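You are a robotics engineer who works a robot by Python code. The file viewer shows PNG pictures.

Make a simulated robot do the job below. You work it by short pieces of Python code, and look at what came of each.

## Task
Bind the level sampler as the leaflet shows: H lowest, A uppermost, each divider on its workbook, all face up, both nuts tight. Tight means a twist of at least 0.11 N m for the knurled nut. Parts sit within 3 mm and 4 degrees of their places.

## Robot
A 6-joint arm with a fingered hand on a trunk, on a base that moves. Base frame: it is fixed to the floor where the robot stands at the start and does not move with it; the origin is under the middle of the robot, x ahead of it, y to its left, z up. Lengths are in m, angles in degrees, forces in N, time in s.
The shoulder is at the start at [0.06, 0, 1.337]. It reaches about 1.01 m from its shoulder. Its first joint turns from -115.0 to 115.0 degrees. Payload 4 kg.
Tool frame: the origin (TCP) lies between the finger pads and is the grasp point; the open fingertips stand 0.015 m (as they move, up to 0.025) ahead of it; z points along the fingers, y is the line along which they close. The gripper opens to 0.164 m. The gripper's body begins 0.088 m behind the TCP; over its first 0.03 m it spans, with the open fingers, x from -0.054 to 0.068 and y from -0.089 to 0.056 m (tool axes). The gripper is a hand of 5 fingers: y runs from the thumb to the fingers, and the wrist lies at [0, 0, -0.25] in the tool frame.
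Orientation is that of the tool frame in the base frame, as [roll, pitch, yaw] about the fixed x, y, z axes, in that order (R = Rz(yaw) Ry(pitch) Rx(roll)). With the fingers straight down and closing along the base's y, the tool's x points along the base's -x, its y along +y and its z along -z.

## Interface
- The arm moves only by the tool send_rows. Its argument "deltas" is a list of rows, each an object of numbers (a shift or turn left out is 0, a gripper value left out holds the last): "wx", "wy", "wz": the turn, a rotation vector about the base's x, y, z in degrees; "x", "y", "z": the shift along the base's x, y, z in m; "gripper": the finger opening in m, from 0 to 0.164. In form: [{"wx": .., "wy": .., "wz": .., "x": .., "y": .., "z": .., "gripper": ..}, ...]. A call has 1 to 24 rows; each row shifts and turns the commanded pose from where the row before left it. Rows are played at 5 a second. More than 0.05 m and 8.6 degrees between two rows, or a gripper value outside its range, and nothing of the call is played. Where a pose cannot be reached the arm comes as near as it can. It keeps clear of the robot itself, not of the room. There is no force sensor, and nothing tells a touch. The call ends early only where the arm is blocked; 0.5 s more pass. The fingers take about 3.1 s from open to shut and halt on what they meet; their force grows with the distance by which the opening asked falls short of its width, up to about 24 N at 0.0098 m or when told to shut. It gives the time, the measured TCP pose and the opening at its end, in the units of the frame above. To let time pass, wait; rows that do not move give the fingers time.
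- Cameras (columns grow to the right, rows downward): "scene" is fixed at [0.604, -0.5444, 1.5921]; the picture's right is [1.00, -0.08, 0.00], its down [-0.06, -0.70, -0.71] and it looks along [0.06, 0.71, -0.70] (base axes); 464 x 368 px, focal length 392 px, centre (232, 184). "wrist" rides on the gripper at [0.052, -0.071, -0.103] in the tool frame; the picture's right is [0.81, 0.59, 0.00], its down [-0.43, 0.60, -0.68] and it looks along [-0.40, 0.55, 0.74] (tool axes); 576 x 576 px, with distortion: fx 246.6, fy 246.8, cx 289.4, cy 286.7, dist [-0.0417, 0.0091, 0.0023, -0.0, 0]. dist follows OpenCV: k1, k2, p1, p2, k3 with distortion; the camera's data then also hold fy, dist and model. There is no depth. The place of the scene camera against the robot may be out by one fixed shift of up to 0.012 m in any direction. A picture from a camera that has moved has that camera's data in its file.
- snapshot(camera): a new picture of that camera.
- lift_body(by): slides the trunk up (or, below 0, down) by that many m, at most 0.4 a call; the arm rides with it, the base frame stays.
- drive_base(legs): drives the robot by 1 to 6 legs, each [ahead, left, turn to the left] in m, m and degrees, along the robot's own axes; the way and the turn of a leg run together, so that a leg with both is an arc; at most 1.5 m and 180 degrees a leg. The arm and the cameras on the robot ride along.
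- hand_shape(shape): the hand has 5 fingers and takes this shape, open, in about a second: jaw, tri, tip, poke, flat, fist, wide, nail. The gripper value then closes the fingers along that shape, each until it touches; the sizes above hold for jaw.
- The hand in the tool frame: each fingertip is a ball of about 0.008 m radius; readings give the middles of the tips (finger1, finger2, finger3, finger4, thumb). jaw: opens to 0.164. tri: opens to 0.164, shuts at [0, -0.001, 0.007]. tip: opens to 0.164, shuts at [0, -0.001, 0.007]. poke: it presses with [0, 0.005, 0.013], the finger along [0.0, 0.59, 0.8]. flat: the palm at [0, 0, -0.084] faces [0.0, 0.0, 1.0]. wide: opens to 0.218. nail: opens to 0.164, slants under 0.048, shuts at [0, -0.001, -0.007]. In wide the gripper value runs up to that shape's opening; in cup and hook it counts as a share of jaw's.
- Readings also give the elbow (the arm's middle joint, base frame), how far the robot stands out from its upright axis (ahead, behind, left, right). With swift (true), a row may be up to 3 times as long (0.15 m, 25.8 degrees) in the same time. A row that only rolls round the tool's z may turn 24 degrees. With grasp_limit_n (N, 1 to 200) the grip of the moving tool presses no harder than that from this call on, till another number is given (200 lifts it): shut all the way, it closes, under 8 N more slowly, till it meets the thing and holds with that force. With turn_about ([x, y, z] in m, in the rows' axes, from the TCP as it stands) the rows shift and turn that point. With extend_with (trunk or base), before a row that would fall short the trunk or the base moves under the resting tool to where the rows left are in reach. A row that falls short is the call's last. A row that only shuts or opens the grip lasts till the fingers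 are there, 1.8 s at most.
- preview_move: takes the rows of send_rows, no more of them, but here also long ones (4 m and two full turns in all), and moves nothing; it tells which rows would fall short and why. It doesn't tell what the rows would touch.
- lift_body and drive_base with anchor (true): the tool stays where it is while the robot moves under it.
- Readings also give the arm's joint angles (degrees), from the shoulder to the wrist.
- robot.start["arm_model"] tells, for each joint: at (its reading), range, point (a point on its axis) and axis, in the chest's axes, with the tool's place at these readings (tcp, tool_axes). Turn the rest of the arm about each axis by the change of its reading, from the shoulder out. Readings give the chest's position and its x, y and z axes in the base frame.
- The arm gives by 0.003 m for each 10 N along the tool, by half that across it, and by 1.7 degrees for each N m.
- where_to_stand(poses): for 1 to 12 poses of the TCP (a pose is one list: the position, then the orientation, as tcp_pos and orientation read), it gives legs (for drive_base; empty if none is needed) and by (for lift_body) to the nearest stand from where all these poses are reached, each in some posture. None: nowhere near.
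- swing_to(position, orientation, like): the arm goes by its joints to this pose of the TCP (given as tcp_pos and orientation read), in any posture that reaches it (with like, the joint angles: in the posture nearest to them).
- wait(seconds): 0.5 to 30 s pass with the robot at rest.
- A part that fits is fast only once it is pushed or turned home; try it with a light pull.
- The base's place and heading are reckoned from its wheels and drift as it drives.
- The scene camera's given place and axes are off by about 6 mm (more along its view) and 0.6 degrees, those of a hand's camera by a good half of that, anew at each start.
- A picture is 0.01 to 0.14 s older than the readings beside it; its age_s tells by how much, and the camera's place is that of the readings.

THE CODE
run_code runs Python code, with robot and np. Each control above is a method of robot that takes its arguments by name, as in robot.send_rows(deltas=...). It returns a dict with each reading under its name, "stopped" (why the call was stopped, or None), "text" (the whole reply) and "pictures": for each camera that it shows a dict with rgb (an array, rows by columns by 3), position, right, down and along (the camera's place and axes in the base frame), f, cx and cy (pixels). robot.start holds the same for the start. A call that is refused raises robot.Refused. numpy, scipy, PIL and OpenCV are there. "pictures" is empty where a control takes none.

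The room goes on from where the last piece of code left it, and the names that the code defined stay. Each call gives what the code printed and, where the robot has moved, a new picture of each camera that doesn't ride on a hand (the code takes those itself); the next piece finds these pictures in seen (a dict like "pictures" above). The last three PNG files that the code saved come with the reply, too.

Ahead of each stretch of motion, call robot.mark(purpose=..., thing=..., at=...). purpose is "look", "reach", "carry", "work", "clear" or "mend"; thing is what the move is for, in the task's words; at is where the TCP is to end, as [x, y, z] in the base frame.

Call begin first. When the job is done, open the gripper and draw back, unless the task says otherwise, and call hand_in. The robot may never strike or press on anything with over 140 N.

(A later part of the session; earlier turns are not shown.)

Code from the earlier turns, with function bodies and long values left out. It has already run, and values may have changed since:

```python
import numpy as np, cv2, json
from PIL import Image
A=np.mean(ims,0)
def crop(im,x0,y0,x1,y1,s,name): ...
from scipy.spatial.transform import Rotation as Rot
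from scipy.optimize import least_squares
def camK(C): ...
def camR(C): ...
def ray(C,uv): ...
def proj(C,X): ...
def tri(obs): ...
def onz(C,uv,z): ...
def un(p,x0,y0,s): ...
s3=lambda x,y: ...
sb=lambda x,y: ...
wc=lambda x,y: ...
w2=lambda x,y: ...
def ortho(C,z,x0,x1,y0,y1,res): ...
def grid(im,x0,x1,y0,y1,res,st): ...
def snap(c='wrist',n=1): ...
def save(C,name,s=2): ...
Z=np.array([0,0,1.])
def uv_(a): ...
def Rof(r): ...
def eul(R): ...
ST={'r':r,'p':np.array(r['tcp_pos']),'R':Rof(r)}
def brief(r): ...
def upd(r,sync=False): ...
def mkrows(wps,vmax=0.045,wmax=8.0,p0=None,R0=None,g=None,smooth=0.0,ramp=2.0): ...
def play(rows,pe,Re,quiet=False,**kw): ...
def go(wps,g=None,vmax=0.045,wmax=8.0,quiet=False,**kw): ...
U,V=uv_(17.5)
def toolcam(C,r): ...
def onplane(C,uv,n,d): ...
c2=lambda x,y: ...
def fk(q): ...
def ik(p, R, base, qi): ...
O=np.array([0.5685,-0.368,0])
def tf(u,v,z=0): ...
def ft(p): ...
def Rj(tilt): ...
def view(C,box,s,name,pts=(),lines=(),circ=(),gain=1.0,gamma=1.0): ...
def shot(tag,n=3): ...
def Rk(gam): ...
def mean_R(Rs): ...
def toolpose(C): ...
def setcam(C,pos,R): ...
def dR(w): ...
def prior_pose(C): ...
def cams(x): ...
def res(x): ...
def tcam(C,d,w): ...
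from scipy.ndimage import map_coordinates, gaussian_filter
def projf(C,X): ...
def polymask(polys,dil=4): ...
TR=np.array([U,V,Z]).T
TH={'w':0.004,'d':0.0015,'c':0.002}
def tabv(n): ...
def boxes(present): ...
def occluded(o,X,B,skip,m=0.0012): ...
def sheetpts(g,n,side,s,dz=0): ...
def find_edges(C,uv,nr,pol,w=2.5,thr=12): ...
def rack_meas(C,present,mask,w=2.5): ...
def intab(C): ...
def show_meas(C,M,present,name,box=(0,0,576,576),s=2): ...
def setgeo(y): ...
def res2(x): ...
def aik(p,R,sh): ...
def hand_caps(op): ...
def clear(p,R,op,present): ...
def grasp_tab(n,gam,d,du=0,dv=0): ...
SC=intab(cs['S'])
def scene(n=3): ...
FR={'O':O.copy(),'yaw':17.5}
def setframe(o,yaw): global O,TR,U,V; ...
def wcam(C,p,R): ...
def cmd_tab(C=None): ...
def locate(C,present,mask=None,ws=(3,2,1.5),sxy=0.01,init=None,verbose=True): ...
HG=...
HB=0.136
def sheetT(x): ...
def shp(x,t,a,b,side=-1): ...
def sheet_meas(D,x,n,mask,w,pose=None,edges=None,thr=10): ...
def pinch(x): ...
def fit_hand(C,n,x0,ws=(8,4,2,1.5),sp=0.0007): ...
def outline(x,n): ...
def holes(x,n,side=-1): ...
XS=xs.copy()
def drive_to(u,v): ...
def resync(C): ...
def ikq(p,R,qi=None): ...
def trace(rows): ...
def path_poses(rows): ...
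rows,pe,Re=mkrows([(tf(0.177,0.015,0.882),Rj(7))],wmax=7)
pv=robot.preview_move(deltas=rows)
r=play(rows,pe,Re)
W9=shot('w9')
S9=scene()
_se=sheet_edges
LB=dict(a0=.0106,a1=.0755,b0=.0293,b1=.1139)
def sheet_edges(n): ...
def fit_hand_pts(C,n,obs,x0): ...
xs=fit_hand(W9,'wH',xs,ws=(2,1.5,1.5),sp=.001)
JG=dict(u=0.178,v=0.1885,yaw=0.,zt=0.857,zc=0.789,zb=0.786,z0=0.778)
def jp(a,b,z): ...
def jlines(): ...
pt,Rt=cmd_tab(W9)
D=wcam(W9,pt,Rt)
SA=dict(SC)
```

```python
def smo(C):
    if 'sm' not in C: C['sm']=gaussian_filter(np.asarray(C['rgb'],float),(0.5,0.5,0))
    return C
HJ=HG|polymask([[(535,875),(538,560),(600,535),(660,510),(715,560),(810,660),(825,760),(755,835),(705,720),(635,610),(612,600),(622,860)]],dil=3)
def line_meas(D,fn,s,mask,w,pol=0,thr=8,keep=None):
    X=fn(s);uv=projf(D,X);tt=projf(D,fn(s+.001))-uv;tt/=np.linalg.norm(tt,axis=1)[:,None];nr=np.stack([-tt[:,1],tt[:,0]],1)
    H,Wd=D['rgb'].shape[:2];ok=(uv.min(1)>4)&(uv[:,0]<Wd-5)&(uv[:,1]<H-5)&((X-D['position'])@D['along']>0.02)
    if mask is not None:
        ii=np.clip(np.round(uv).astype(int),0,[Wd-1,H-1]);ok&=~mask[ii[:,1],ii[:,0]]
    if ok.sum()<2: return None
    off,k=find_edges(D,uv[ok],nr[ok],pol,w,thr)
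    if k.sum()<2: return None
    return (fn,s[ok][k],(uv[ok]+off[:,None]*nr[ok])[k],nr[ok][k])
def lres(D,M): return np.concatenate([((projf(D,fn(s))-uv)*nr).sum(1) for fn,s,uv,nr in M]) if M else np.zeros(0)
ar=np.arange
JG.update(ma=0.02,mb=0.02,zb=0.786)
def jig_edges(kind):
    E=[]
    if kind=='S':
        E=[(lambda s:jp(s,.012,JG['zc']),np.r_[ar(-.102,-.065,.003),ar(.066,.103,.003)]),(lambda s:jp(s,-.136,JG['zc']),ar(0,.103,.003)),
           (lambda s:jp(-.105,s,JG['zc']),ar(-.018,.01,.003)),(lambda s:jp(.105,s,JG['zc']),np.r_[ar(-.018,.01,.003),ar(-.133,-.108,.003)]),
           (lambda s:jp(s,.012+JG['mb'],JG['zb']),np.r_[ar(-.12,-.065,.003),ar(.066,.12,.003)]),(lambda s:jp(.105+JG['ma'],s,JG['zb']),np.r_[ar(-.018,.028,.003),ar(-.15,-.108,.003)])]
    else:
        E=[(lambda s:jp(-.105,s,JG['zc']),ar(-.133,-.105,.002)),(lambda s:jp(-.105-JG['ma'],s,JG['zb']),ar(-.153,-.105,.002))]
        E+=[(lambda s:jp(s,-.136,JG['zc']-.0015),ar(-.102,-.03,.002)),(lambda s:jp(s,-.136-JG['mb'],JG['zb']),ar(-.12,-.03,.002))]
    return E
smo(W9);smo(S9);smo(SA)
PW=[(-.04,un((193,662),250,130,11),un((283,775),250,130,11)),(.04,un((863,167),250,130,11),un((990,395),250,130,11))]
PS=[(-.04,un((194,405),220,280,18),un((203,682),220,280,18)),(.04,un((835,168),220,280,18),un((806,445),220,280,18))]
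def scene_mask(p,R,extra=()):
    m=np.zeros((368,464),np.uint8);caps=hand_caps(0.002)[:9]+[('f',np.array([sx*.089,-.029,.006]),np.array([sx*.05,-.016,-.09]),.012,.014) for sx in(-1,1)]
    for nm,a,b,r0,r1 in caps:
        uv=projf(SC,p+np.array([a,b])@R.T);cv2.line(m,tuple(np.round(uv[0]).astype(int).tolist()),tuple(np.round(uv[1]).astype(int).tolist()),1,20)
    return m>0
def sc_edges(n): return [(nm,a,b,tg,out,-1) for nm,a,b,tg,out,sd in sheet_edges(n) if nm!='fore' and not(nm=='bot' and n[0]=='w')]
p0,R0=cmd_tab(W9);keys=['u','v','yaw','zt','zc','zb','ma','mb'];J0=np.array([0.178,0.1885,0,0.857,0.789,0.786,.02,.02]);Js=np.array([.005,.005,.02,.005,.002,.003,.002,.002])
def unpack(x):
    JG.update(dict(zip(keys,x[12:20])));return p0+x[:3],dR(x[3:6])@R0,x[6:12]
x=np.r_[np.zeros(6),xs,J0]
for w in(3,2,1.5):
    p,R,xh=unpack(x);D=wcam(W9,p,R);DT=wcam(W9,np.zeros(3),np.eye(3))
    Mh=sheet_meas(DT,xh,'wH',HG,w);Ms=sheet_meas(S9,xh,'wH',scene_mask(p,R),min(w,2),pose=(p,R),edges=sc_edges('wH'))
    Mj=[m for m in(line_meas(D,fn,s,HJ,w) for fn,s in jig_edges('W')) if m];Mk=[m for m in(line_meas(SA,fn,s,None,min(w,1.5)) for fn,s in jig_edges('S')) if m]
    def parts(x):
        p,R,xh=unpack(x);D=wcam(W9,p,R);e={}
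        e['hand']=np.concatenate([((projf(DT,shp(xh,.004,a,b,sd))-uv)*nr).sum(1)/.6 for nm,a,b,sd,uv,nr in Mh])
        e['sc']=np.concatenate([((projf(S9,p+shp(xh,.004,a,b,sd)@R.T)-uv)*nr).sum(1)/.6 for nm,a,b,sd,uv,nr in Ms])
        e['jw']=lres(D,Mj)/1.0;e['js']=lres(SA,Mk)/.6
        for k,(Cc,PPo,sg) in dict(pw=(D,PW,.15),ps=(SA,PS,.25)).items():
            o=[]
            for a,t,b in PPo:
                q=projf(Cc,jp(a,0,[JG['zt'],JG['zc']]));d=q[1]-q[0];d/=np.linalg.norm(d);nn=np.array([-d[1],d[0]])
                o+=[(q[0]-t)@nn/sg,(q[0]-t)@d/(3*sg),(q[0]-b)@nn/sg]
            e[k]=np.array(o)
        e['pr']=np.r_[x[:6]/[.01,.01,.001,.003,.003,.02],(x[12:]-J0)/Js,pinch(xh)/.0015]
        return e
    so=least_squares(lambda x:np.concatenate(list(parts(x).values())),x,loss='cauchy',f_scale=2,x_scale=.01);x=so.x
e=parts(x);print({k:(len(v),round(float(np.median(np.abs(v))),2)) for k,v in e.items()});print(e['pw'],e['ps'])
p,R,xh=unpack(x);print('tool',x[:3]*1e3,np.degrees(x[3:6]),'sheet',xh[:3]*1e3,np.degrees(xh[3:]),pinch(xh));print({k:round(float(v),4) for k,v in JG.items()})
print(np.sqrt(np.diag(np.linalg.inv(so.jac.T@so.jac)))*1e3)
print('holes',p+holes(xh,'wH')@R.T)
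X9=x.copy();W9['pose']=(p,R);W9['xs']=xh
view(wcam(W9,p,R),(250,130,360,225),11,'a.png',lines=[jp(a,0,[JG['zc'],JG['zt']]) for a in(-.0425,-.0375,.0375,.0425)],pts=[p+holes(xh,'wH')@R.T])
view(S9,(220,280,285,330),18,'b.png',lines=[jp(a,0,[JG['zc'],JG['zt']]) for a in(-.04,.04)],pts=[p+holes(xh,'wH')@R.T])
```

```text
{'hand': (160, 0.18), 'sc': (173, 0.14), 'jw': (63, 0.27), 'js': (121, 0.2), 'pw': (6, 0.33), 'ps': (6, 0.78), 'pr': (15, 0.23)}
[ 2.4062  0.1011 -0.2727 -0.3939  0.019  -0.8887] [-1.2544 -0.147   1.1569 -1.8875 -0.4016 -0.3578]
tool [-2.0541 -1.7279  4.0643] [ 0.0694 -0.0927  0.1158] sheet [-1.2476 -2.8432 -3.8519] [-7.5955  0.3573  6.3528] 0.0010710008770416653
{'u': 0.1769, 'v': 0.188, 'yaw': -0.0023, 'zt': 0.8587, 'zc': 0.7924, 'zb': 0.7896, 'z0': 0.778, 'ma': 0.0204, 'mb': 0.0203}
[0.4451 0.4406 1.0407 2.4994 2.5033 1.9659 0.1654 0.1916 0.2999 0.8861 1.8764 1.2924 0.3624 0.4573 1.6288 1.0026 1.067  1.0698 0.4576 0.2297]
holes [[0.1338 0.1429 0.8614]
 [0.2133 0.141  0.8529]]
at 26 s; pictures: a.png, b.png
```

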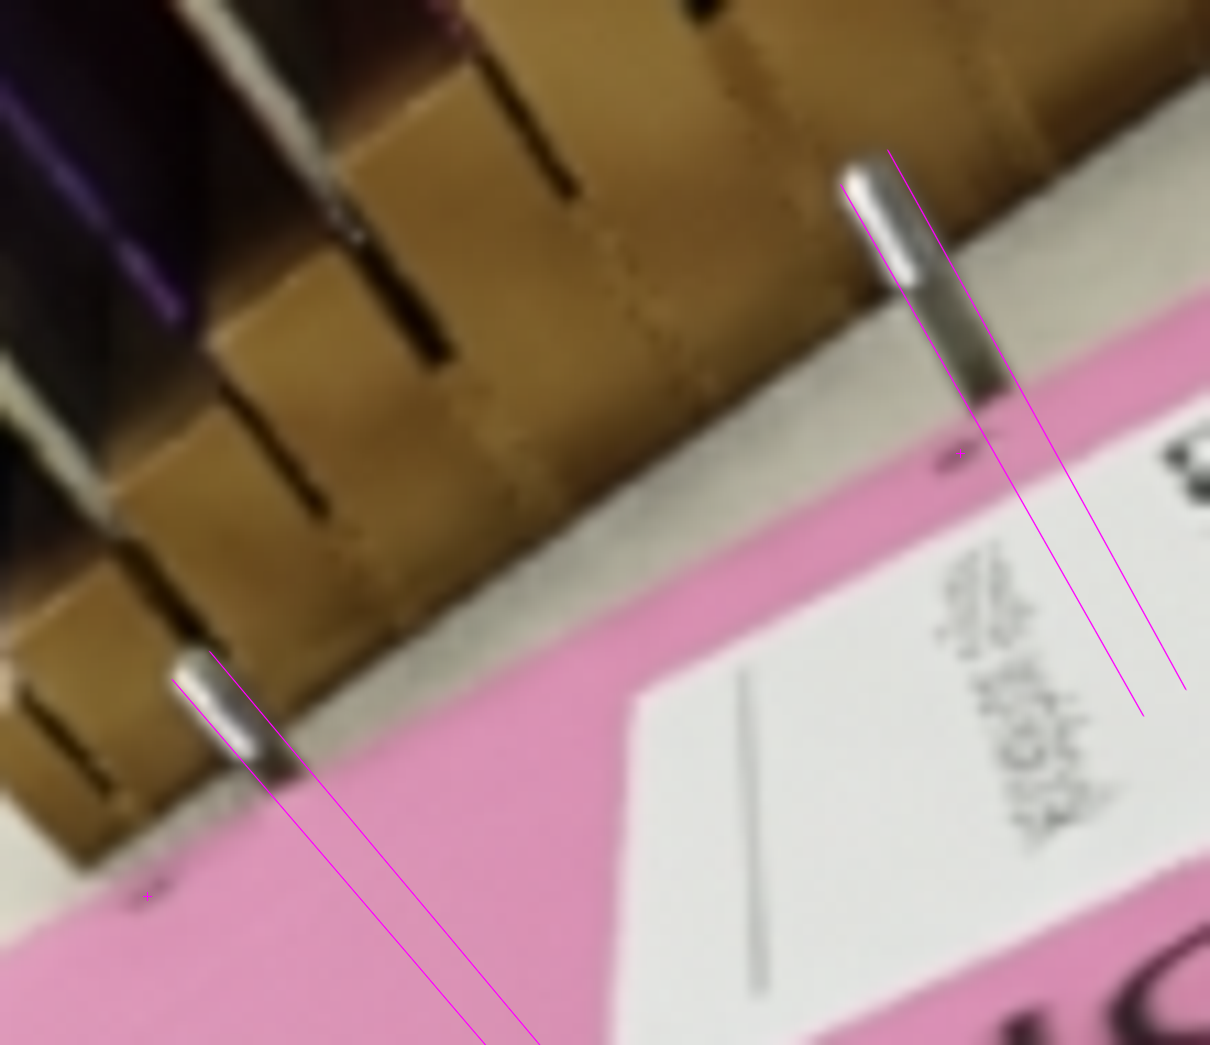

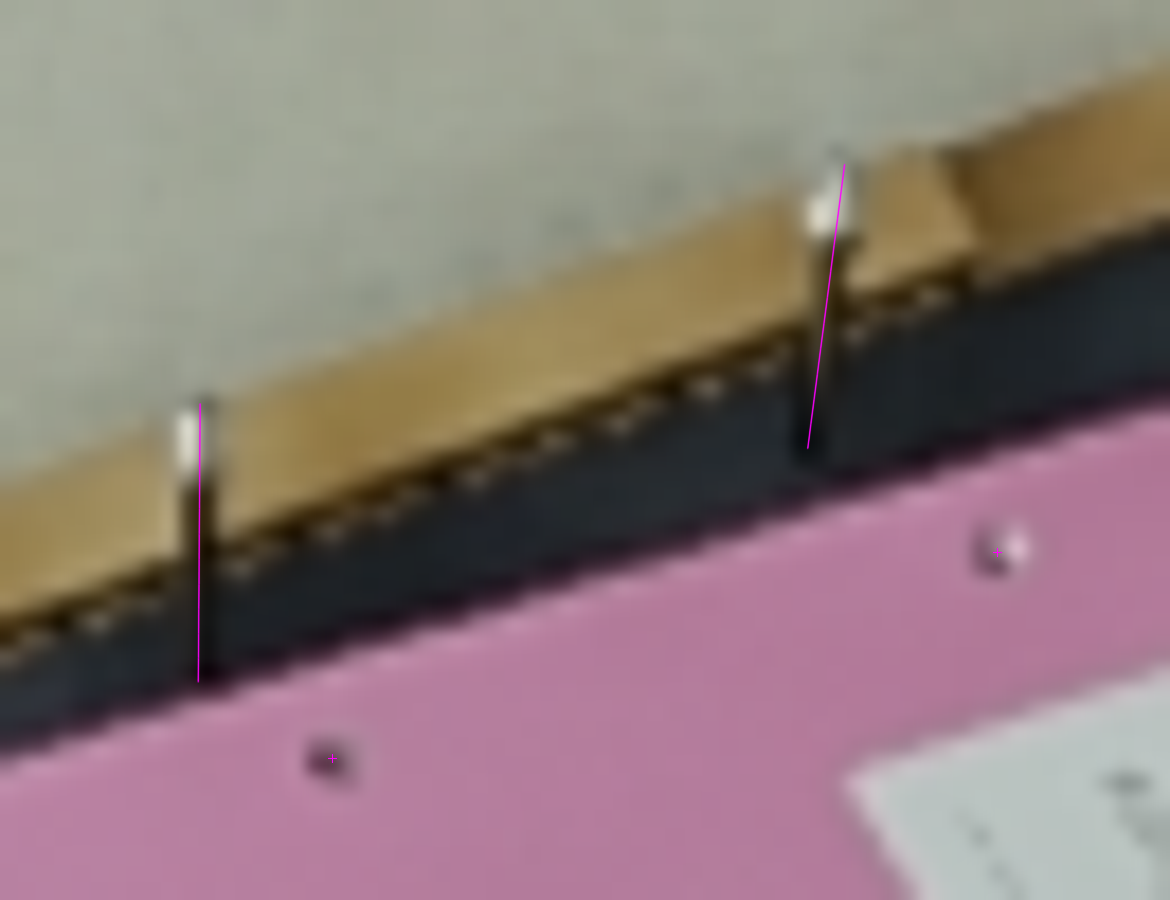

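```python
def edgelets(C,D,poly,plane,mask,thr=14,step=2):
    im=255*(smo(C)['sm']/255)**1.5
    gx=np.stack([cv2.Sobel(im[...,c],cv2.CV_64F,1,0)/8 for c in range(3)],-1);gy=np.stack([cv2.Sobel(im[...,c],cv2.CV_64F,0,1)/8 for c in range(3)],-1)
    a,b,c=[gaussian_filter(t.sum(2),1.0) for t in(gx*gx,gx*gy,gy*gy)];th=.5*np.arctan2(2*b,a-c);coh=np.hypot(a-c,2*b)/(a+c+1e-6)
    mag=np.sqrt((gx**2+gy**2).sum(2)/3);m=polymask([poly],0)&~mask&(mag>thr)&(coh>.9)
    ys,xs_=np.nonzero(m);uv=np.stack([xs_,ys],1).astype(float);nr=np.stack([np.cos(th[m]),np.sin(th[m])],1)
    g=gx[m]*nr[:,:1]+gy[m]*nr[:,1:];g/=np.linalg.norm(g,axis=1)[:,None]
    off,ok=match_edges(C,uv,nr,g,1.5,thr*.7);ok&=np.abs(off)<.4;uv=(uv+off[:,None]*nr)[ok];nr=nr[ok];g=g[ok];tg=np.stack([nr[:,1],-nr[:,0]],1)
    X=np.array([onplane(D,q,*plane) for q in uv]);X2=np.array([onplane(D,q,*plane) for q in uv+tg])
    return X,X2,g
def match_edges(C,uv,nr,gref,w,thr=6):
    im=C['sm'];ts=np.arange(-w-1,w+1.01,0.25);tg=np.stack([-nr[:,1],nr[:,0]],1);pr=0
    for a in(-1,0,1):
        Q=uv[:,None]+ts[None,:,None]*nr[:,None]+a*tg[:,None]
        pr=pr+np.stack([map_coordinates(im[...,c],[Q[...,1],Q[...,0]],order=1,mode='nearest') for c in range(3)],-1)/3
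    pr=255*(pr/255)**1.5;g=pr[:,4:]-pr[:,:-4];tc=ts[2:-2];G=(g*gref[:,None]).sum(2)/1.732
    i=np.argmax(G,1);ok=(i>1)&(i<len(tc)-2)&(G.max(1)>thr);i=np.clip(i,2,len(tc)-3);k=np.arange(len(uv))
    a,b,c=G[k,i-2],G[k,i],G[k,i+2];return tc[i]+0.25*(a-c)/np.minimum(a-2*b+c,-1e-6),ok
D9=wcam(W9,*W9['pose'])
def occ_mask(D,p,R,xh,n,posts=True):
    m=np.zeros((576,576),np.uint8)
    s=np.linspace(0,1,8)[:,None];L=outline(xh,n);L=np.concatenate([L[i]+(L[i+1]-L[i])*s for i in range(4)])
    q=projf(D,np.r_[p+L@R.T,p+(L+[0,.004,-.0 if n[0]!='d' else -.014])@R.T]);cv2.fillConvexPoly(m,cv2.convexHull(np.round(q).astype(np.int32)),1)
    if posts:
        for a in(-.04,.04):
            q=np.round(projf(D,jp(a,0,[JG['zt'],JG['zc']]))).astype(int);cv2.line(m,tuple(q[0].tolist()),tuple(q[1].tolist()),1,5)
    return (cv2.dilate(m,np.ones((7,7),np.uint8))>0)|HJ
om=occ_mask(D9,*W9['pose'],W9['xs'],'wH')
parts_=[edgelets(W9,D9,[(492,392),(512,372),(560,312),(622,226),(672,160),(700,115),(722,88),(782,215),(770,242),(515,422)],([0,1,0],0.335),om,9),
 edgelets(W9,D9,[(812,40),(826,40),(855,115),(900,85),(906,95),(845,135)],([0,1,0],0.425),om,12),
 edgelets(W9,D9,[(488,640),(545,640),(680,640),(680,665),(490,735)],([0,0,1],JG['zb']),om,9),
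 edgelets(W9,D9,[(445,640),(480,640),(465,805),(735,720),(735,742),(445,826)],([0,0,1],0.782),om,9)]
EM=[np.concatenate([q[i] for q in parts_]) for i in range(3)];print([len(q[0]) for q in parts_])
im=view(D9,(200,0,480,440),3,None)
for a in (projf(D9,EM[0])-[200,0]+.5)*3-.5: cv2.circle(im,(int(a[0]),int(a[1])),1,(0,255,0),-1)
Image.fromarray(im).save('a.png')
print('table corner',onz(D9,w2(452,818),0.782),onz(D9,w2(452,818),0.778))
def measure(C,S,n,xh0,x0=None,ws=(3,2,1.5),verbose=True):
    smo(C);smo(S);t=TH[n[0]];p0,R0=cmd_tab(C);x=np.r_[np.array([0,0,0,0,0,0.]) if x0 is None else x0,xh0];DT=wcam(C,np.zeros(3),np.eye(3))
    un_=lambda x:(p0+x[:3],dR(x[3:6])@R0,x[6:12])
    for w in ws:
        p,R,xh=un_(x);D=wcam(C,p,R)
        Mh=sheet_meas(DT,xh,n,HG,min(w,2));Ms=sheet_meas(S,xh,n,scene_mask(p,R),w if w>2 else 1.5,pose=(p,R),edges=sc_edges(n))
        om=occ_mask(D,p,R,xh,n);uv=projf(D,EM[0]);tg=projf(D,EM[1])-uv;tg/=np.linalg.norm(tg,axis=1)[:,None];nr=np.stack([-tg[:,1],tg[:,0]],1)
        ii=np.clip(np.round(uv).astype(int),0,575);off,ok=match_edges(C,uv,nr,EM[2],w);ok&=~om[ii[:,1],ii[:,0]]&(uv.min(1)>4)
        Xe,ue,ne=EM[0][ok],(uv+off[:,None]*nr)[ok],nr[ok]
        def parts(x):
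            p,R,xh=un_(x);e={}
            e['hand']=np.concatenate([((projf(DT,shp(xh,t,a,b,sd))-uv)*nr).sum(1)/.6 for nm,a,b,sd,uv,nr in Mh])
            e['sc']=np.concatenate([((projf(S,p+shp(xh,t,a,b,sd)@R.T)-uv)*nr).sum(1)/.6 for nm,a,b,sd,uv,nr in Ms]+[[0]])
            e['em']=((projf(wcam(C,p,R),Xe)-ue)*ne).sum(1)/.8
            e['pr']=np.r_[x[:6]/[.02,.02,.005,.005,.005,.03],pinch(xh)/.0015,(xh-xh0)/[.003,.003,.003,.1,.05,.05]]
            return e
        so=least_squares(lambda x:np.concatenate(list(parts(x).values())),x,loss='cauchy',f_scale=1.5,x_scale=.01);x=so.x
    p,R,xh=un_(x);C['pose']=(p,R);C['xs']=xh;C['x']=x[:6];C['Ms']=Ms;C['Mh']=Mh
    if verbose:
        e=parts(x);Rs=R@sheetT(xh)[1];h=p+holes(xh,n,0)@R.T
        print('fit',{k:(len(v),round(float(np.median(np.abs(v))),2)) for k,v in e.items() if k!='pr'},'tool',np.round(x[:3]*1e3,1),np.round(np.degrees(x[3:6]),2))
        print('  in hand',np.round(xh[:3]*1e3,1),np.round(np.degrees(xh[3:]),1),'tilt %.1f roll %.1f'%(-np.degrees(np.arcsin(Rs[2,2])),np.degrees(np.arcsin(Rs[2,0]))),'holes-post tips mm',np.round((h-jp([-.04,.04],0,JG['zt']))*1e3,2).tolist())
    return p,R,xh
p,R,xh=measure(W9,S9,'wH',W9['xs'],X9[:6])
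def adopt(C):
    """make the table frame agree with the measured tool pose; the rest (z, lean) is kept in RES"""
    p,R=C['pose'];pc,Rc=C['cmd'];d=Rot.from_matrix(Rc@R.T).as_rotvec();yaw=np.degrees(np.arctan2(*(Rc@R.T)[[1,0],0]))
    u,v=uv_(yaw);setframe(pc-np.array([u,v,Z]).T@p,yaw);RES['R']=TR.T@Rc@R.T
RES={'R':np.eye(3)}
def cmd_for(p,R): return tf(*p),TR@RES['R']@R
def tool_for(xh,n,tilt,dh,duv=(0,0),dyaw=0,roll=0):
    """tool pose (table frame) that puts the holes dh over the post tips with the sheet nose down by tilt"""
    Rs=dR([0,0,JG['yaw']+np.radians(dyaw)])@dR([0,np.radians(roll),0])@dR([-np.radians(tilt),0,0])@np.array([[1,0,0],[0,0,-1],[0,1,0.]]).T
    R=Rs@sheetT(xh)[1].T;h=holes(xh,n,0.5).mean(0)
    return jp(duv[0],duv[1],JG['zt']+dh)[0]-R@h,R
adopt(W9);print(FR,np.degrees(Rot.from_matrix(RES['R']).as_rotvec()))
for tl in(7,8,9,10):
    pc,Rc=cmd_for(*tool_for(xh,'wH',tl,0.004));print(tl,ikq(pc,Rc)[0])
```

```text
[291, 25, 78, 115]
table corner [ 0.0186 -0.0036  0.782 ] [ 0.0141 -0.0019  0.778 ]
fit {'hand': (159, 0.19), 'sc': (174, 0.13), 'em': (509, 0.02)} tool [-2.1 -1.7  4.1] [ 0.06 -0.12  0.11]
  in hand [-1.2 -2.9 -3.9] [-7.6  0.4  6.4] tilt 14.5 roll -6.1 holes-post tips mm [[-3.34, -45.66, 0.73], [-3.81, -47.47, -7.71]]
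{'O': array([ 0.5785, -0.3795, -0.0041]), 'yaw': np.float64(17.39227088016157)} [-0.0626  0.122   0.0001]
7 [-40.9171 102.6178   0.      52.5816 111.1682  81.1027  16.8826]
8 [-40.9436 101.2367   0.      54.3785 110.8599  80.3213  16.5628]
9 [-40.9812  99.902    0.      56.0749 110.5628  79.5127  16.2959]
10 [-41.0301  98.6085   0.      57.6809 110.2755  78.6793  16.0781]
at 26 s; pictures: a.png
```

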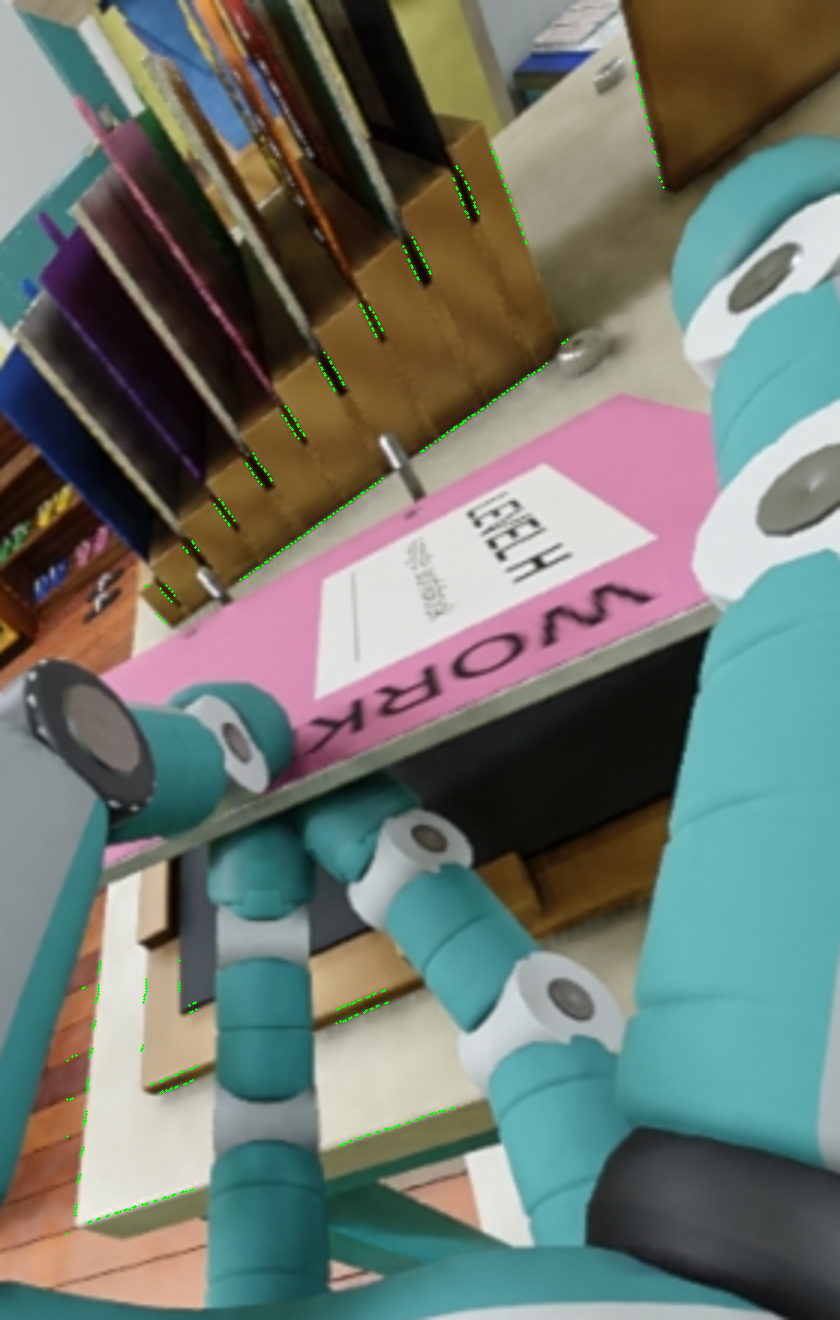

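```python
k=EM[0][:,0]>0.013;EM=[e[k] for e in EM]
TILT=9
wps=[cmd_for(*tool_for(xh,'wH',TILT,0.006,(0,-0.028))),cmd_for(*tool_for(xh,'wH',TILT,0.0045))]
rows,pe,Re=mkrows(wps,vmax=0.012,wmax=2.5);pv=robot.preview_move(deltas=rows);print(len(rows),pv['text'][:200])
assert pv['text'].startswith('every row')
r=play(rows,pe,Re)
def look(n,xh,tag,show=True,x0=None):
    C=shot(tag);S=scene();C['S']=S
    if x0 is None: x0=np.r_[0,0,0,-Rot.from_matrix(RES['R']).as_rotvec()]
    p,R,xh=measure(C,S,n,xh,x0)
    if show:
        PL=[jp(a,0,[JG['zc'],JG['zt']]) for a in(-.04,.04)]
        a=view(wcam(C,p,R),(215,110,445,310),4.5,None,lines=[p+outline(xh,n)@R.T],pts=[p+holes(xh,n)@R.T,jp([-.04,.04],0,JG['zt'])])
        b=view(S,(185,268,357,368),6,None,pts=[p+holes(xh,n)@R.T,p+outline(xh,n)@R.T])
        wd=min(a.shape[1],b.shape[1]);Image.fromarray(np.vstack([a[:,:wd],b[:,:wd]])).save('a.png')
    return C,xh
W10,xh=look('wH',xh,'w10')
```

```text
8 every row is in reach
fingertips at the last pose, as now bent (base frame): [[0.81, -0.239, 0.917], [0.735, -0.263, 0.873], [0.725, -0.268, 0.873], [0.642, -0.294, 0.897], [0.728, -0.265, 0.888]]
t 27.9 stop None tcp [0.7307, -0.2693, 0.878] [-91.5, -6.3, 18.0] open 0.0039 q [-41.0, 99.4, 0.0, 56.7, 110.9, 79.5, 15.9] base [0.3392, -0.8699, 0.0] trunk [-0.865, 0.125]
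  err mm [-0.5  1.9 -0.6] deg [ 0.04 -0.12 -0.2 ]
w10 cam in tool (reading) [ 0.0511 -0.0697 -0.1042] (cmd) [ 0.0506 -0.0693 -0.1024]
fit {'hand': (157, 0.16), 'sc': (113, 0.13), 'em': (218, 0.16)} tool [0.3 0.2 0.4] [-0.01 -0.2  -0.47]
  in hand [-0.9 -3.  -4. ] [-7.6  0.2  5.8] tilt 9.1 roll 0.6 holes-post tips mm [[1.42, 0.42, 5.49], [1.42, 0.02, 6.33]]
at 28 s; pictures: scene, a.png
```

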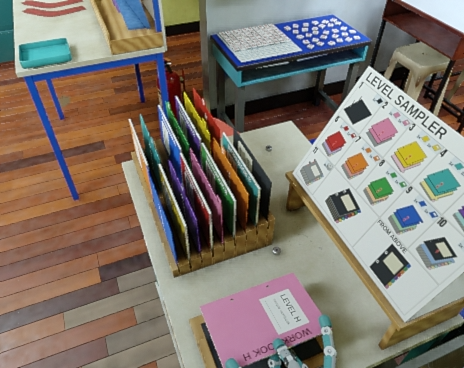

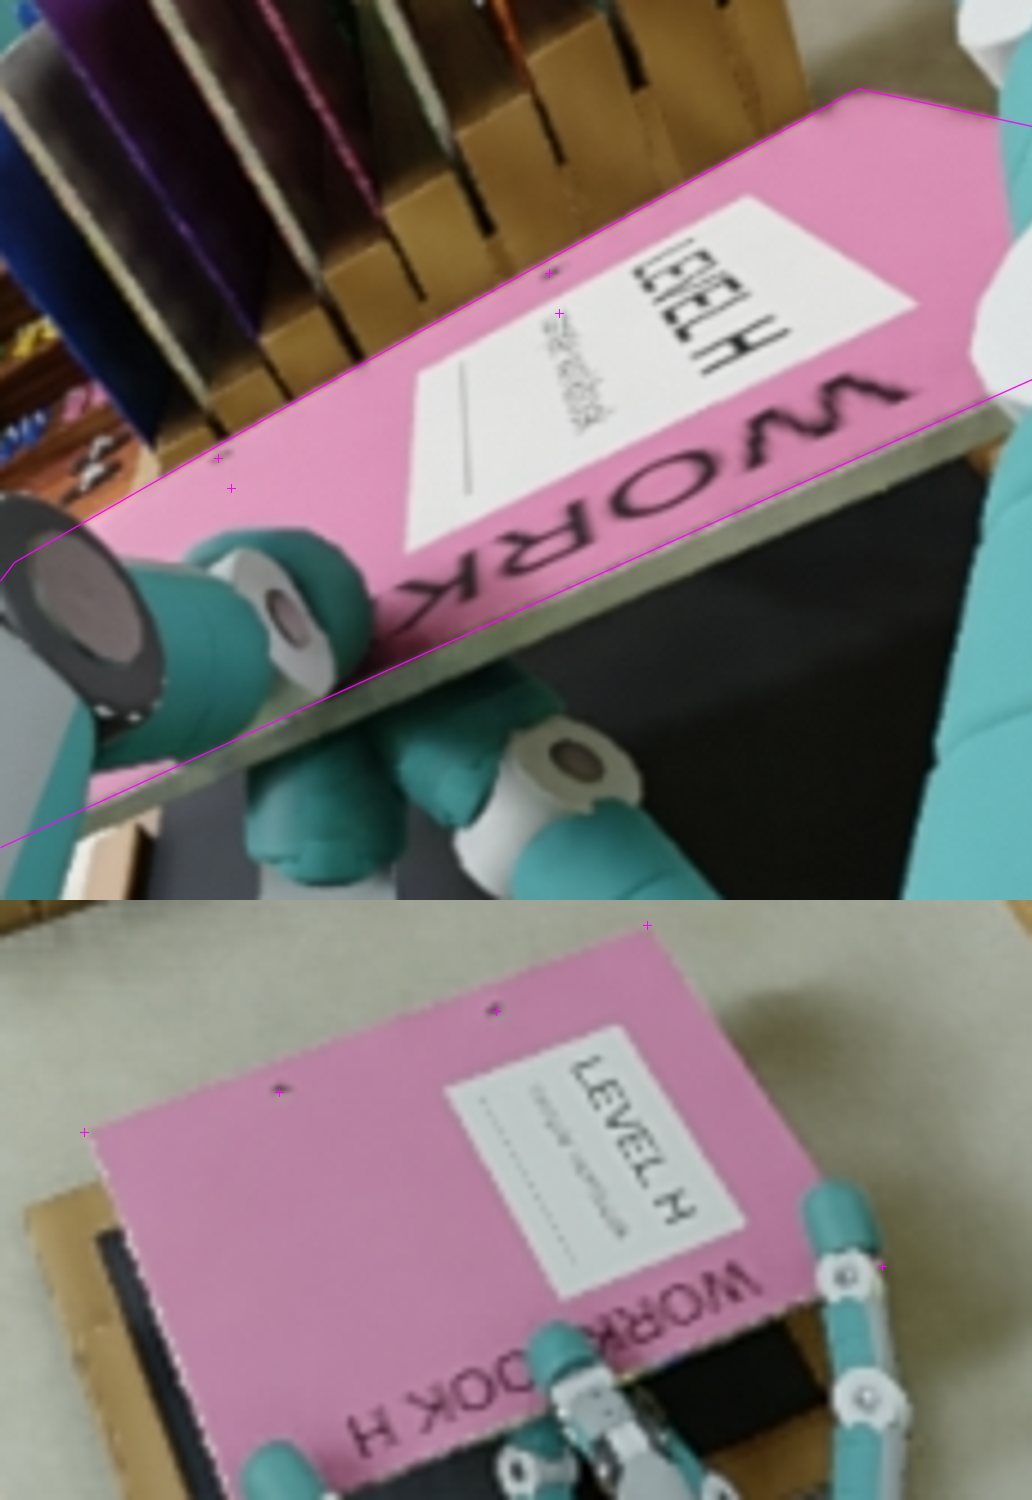

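```python
p,R=W10['pose']
def ring(xh,n,a,rad=.003):
    t=np.linspace(0,2*np.pi,13);return shp(xh,TH[n[0]],a+rad*np.cos(t),HB+rad*np.sin(t))
im=view(wcam(W10,p,R),(245,155,355,225),11,'a.png',lines=[p+ring(xh,'wH',a)@R.T for a in(-.04,.04)])
im=view(W10['S'],(190,268,345,368),8,None,lines=[p+ring(xh,'wH',a)@R.T for a in(-.04,.04)])
for m in W10['Ms']:
    for a in (m[4]-[190,268]+.5)*8-.5: cv2.circle(im,(int(a[0]),int(a[1])),2,(0,255,0),-1)
Image.fromarray(im).save('b.png')
DT=wcam(W10,np.zeros(3),np.eye(3))
print({nm:(len(a),np.round(np.percentile(((projf(DT,shp(xh,.004,a,b,sd))-uv)*nr).sum(1),[10,50,90]),2).tolist()) for nm,a,b,sd,uv,nr in W10['Mh']})
print({nm:(len(a),np.round(np.percentile(((projf(SC,p+shp(xh,.004,a,b,sd)@R.T)-uv)*nr).sum(1),[10,50,90]),2).tolist()) for nm,a,b,sd,uv,nr in W10['Ms']})
```

```text
{'fore': (6, [-0.42, -0.26, -0.2]), 'spine': (58, [-0.09, 0.03, 0.15]), 'top': (14, [-0.16, -0.05, 0.44]), 'l0': (20, [0.01, 0.09, 0.18]), 'l1': (19, [-0.2, -0.15, -0.11]), 'l2': (20, [-0.19, -0.04, 0.13]), 'l3': (20, [-0.1, -0.06, -0.02])}
{'spine': (15, [-0.09, -0.01, 0.14]), 'top': (17, [-0.24, -0.08, -0.02]), 'l0': (20, [-0.12, -0.06, -0.01]), 'l1': (20, [-0.23, -0.18, -0.1]), 'l2': (20, [-0.19, -0.14, -0.05]), 'l3': (20, [-0.05, -0.01, 0.03])}
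at 28 s; pictures: a.png, b.png
```

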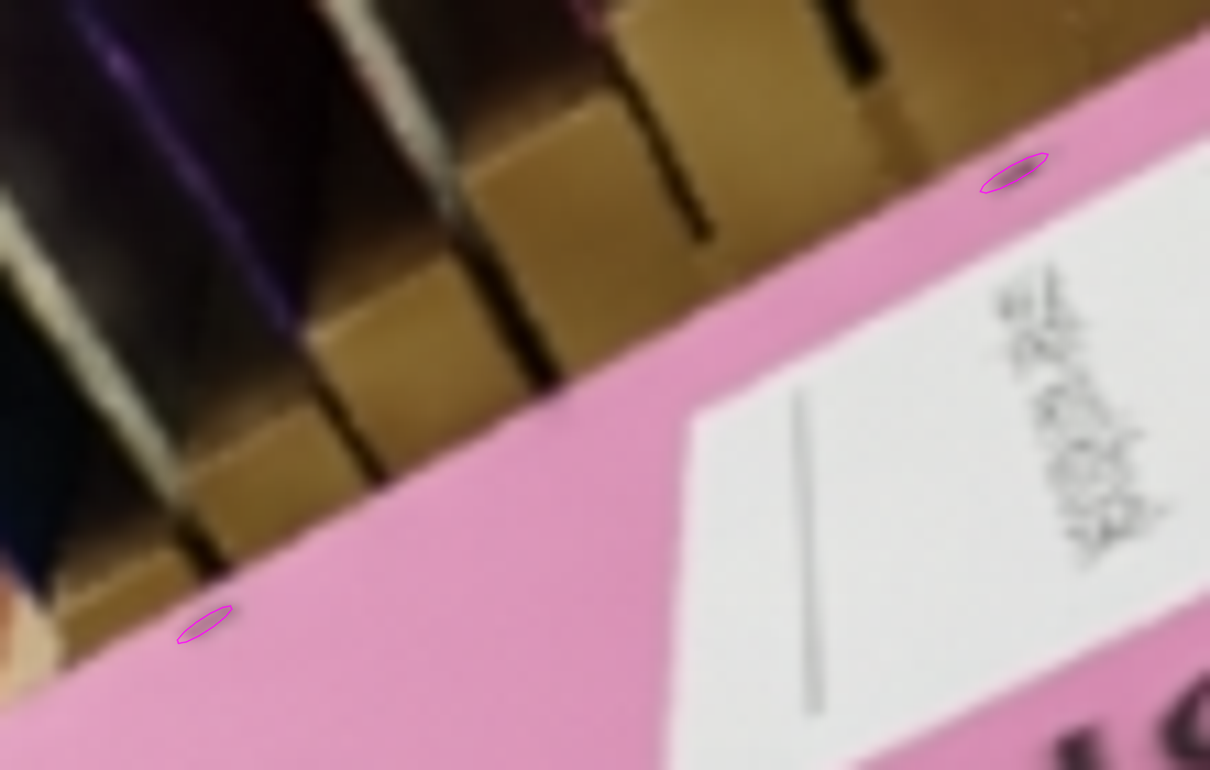

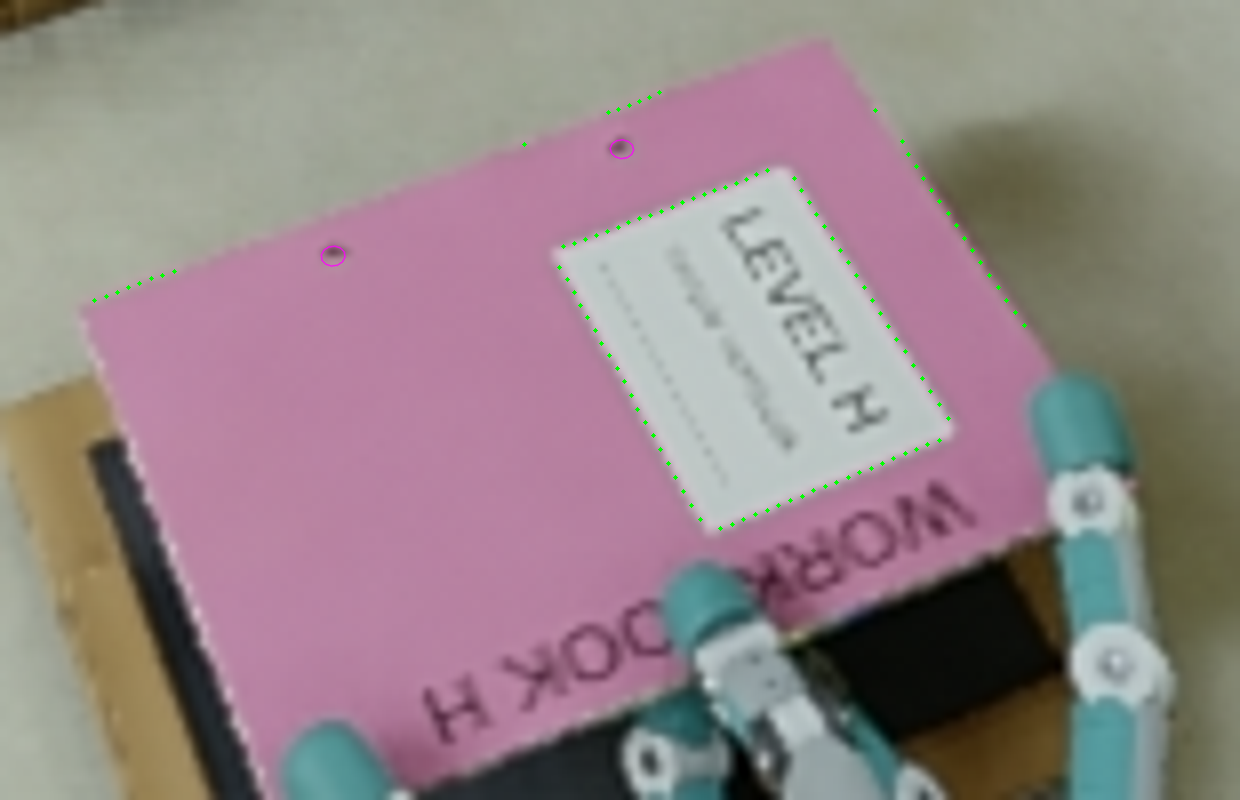

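```python
_sm=sheet_meas
def sheet_meas(D,x,n,mask,w,pose=None,edges=None,thr=5.5): return _sm(D,x,n,mask,w,pose,edges,thr)
adopt(W10)
r=go([cmd_for(*tool_for(xh,'wH',TILT,0.0025))],vmax=0.003,wmax=1)
W11,xh=look('wH',xh,'w11')
```

```text
t 28.7 stop None tcp [0.7298, -0.2699, 0.8744] [-91.4, -5.7, 18.5] open 0.0039 q [-40.9, 100.1, 0.0, 55.5, 110.2, 79.7, 16.9] base [0.3392, -0.8699, 0.0] trunk [-0.865, 0.125]
  err mm [-0.9  1.6 -1.6] deg [ 0.06 -0.12  0.02]
w11 cam in tool (reading) [ 0.0512 -0.0723 -0.1046] (cmd) [ 0.0506 -0.0709 -0.1028]
fit {'hand': (162, 0.14), 'sc': (175, 0.11), 'em': (219, 0.14)} tool [ 0.1  0.3 -0.5] [ 0.05 -0.31  0.25]
  in hand [-0.9 -2.9 -4.1] [-7.5  0.3  5.5] tilt 8.8 roll 0.4 holes-post tips mm [[-0.01, 0.39, 3.06], [-0.01, 0.61, 3.65]]
at 29 s; pictures: scene, a.png
```

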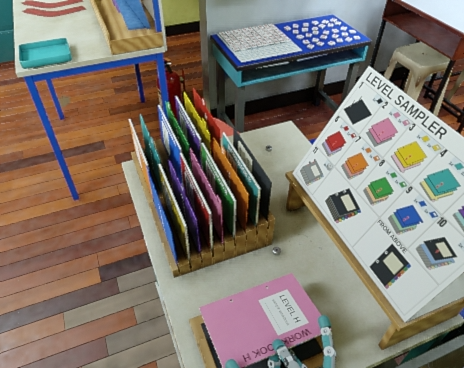

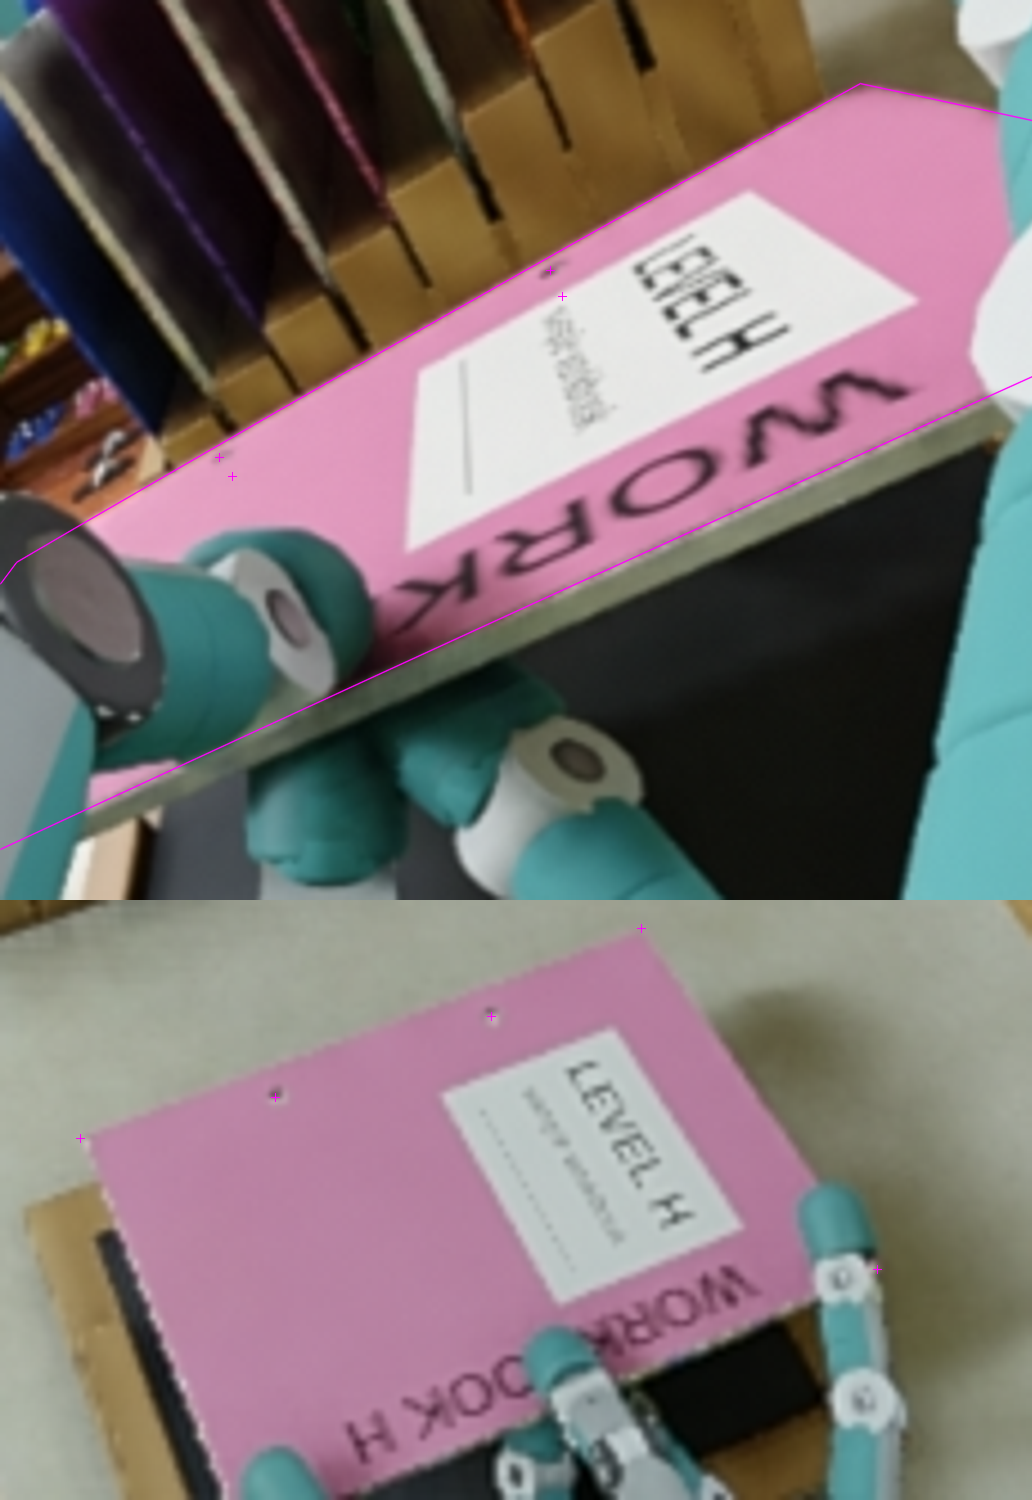

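```python
adopt(W11)
r=go([(ST['p']-Z*0.002-V*0.0003,None),(ST['p']-Z*0.012-V*0.0003,None)],vmax=0.003)
W12,xh=look('wH',xh,'w12')
```

```text
t 30.5 stop None tcp [0.7299, -0.2707, 0.8638] [-91.4, -5.7, 18.5] open 0.0039 q [-40.8, 102.6, 0.0, 52.3, 110.1, 79.4, 17.6] base [0.3392, -0.8699, 0.0] trunk [-0.865, 0.125]
  err mm [-0.9  1.1 -0.2] deg [ 0.06 -0.12  0.02]
w12 cam in tool (reading) [ 0.0525 -0.0707 -0.1057] (cmd) [ 0.0518 -0.0707 -0.1044]
fit {'hand': (157, 0.14), 'sc': (174, 0.14), 'em': (236, 0.14)} tool [-0.1 -0.5 -0.4] [ 0.08 -0.29 -0.04]
  in hand [-0.9 -2.9 -4. ] [-7.4  0.4  5.5] tilt 8.7 roll 0.4 holes-post tips mm [[0.04, -0.23, -9.03], [0.04, -0.12, -8.49]]
at 30 s; pictures: scene, a.png
```

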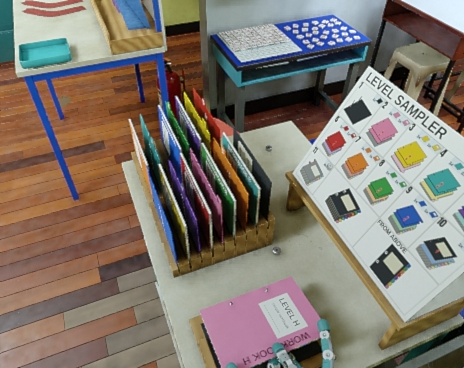

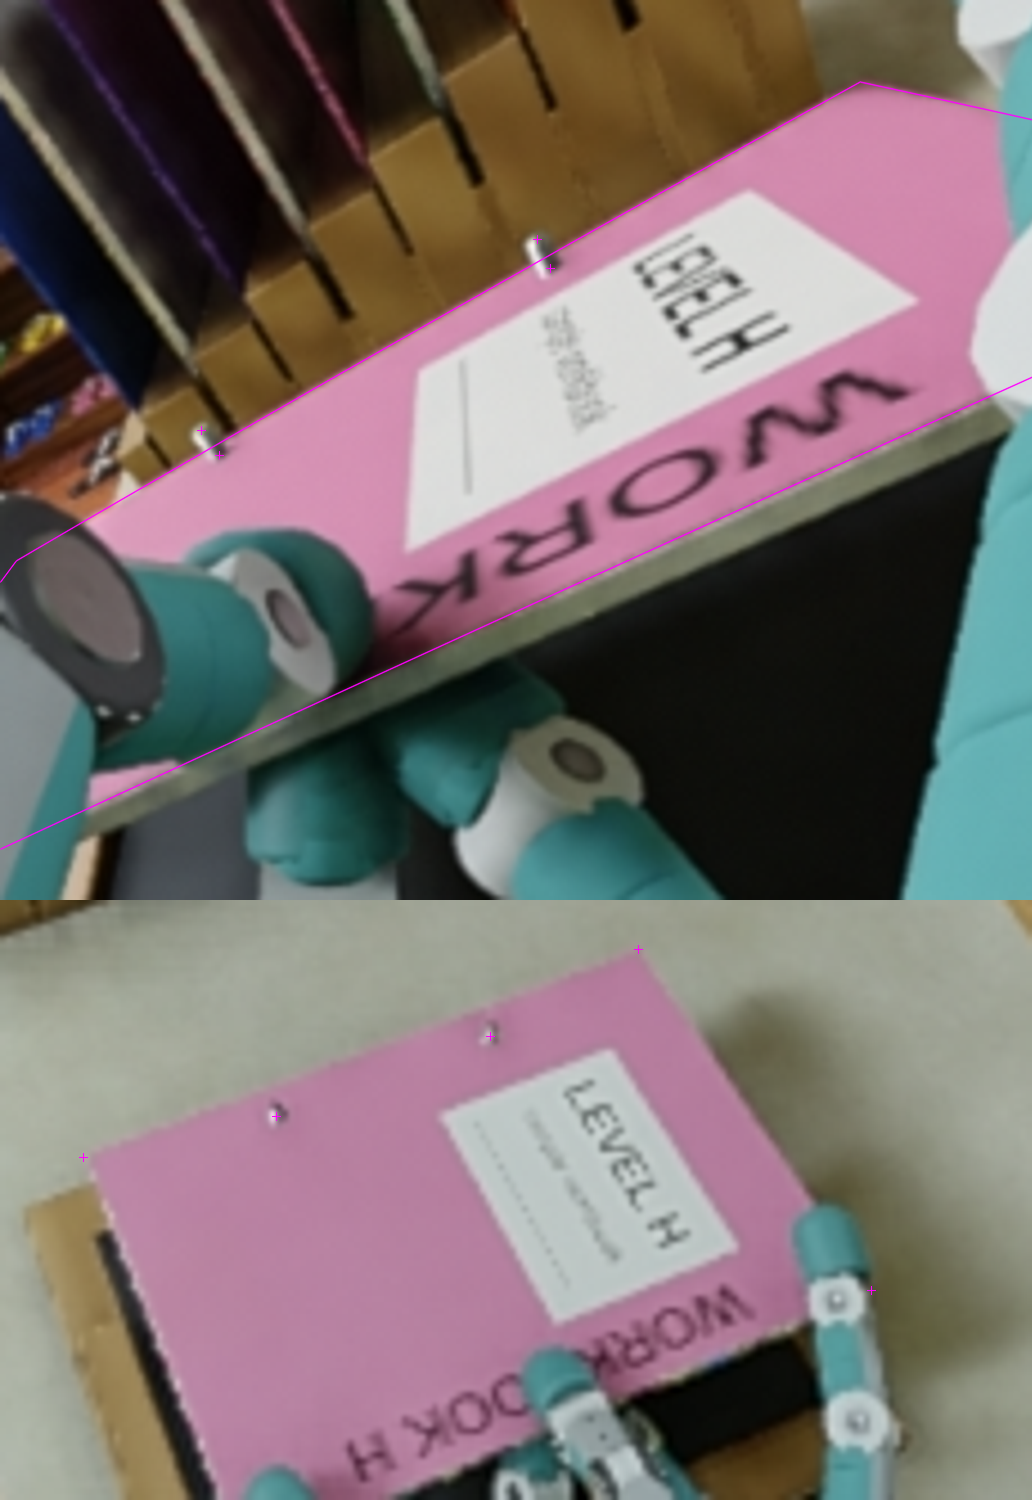

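```python
D9=wcam(W9,*W9['pose'])
view(D9,(280,260,420,360),8,'a.png',gamma=0.6)
p,R=W12['pose'];print(p)
def hand_low(p,R,op=0.004):
    o={}
    for nm,a,b,r0,r1 in hand_caps(op)[3:9]:
        t=np.linspace(0,1,25)[:,None];X=p+(a+(b-a)*t)@R.T;rr=r0+(r1-r0)*t[:,0]
        for k,(v0,v1,zt) in dict(table=(-0.004,1,0.782),board=(0.031,1,0.7896),fence=(0.036,0.051,0.798),stack=(0.052,1,STACK)).items():
            d=(np.hypot(np.maximum(0,np.maximum(v0-X[:,1],X[:,1]-v1)),X[:,2]-zt)-rr).min();o[k]=min(o.get(k,9),d)
    return o
STACK=JG['zc'];print(hand_low(p,R),hand_low(p,R,0.012))
view(wcam(W12,p,R),(200,250,480,450),4,'b.png',gamma=0.7)
```

```text
[0.1778 0.0573 0.8676]
{'table': np.float64(0.03795453668323483), 'board': np.float64(0.034854563384548634), 'fence': np.float64(0.02956689885499279), 'stack': np.float64(0.042382381422163024)} {'table': np.float64(0.03581449949873951), 'board': np.float64(0.03169613296384691), 'fence': np.float64(0.026609202890047364), 'stack': np.float64(0.039429309128336545)}
at 30 s; pictures: a.png, b.png
```

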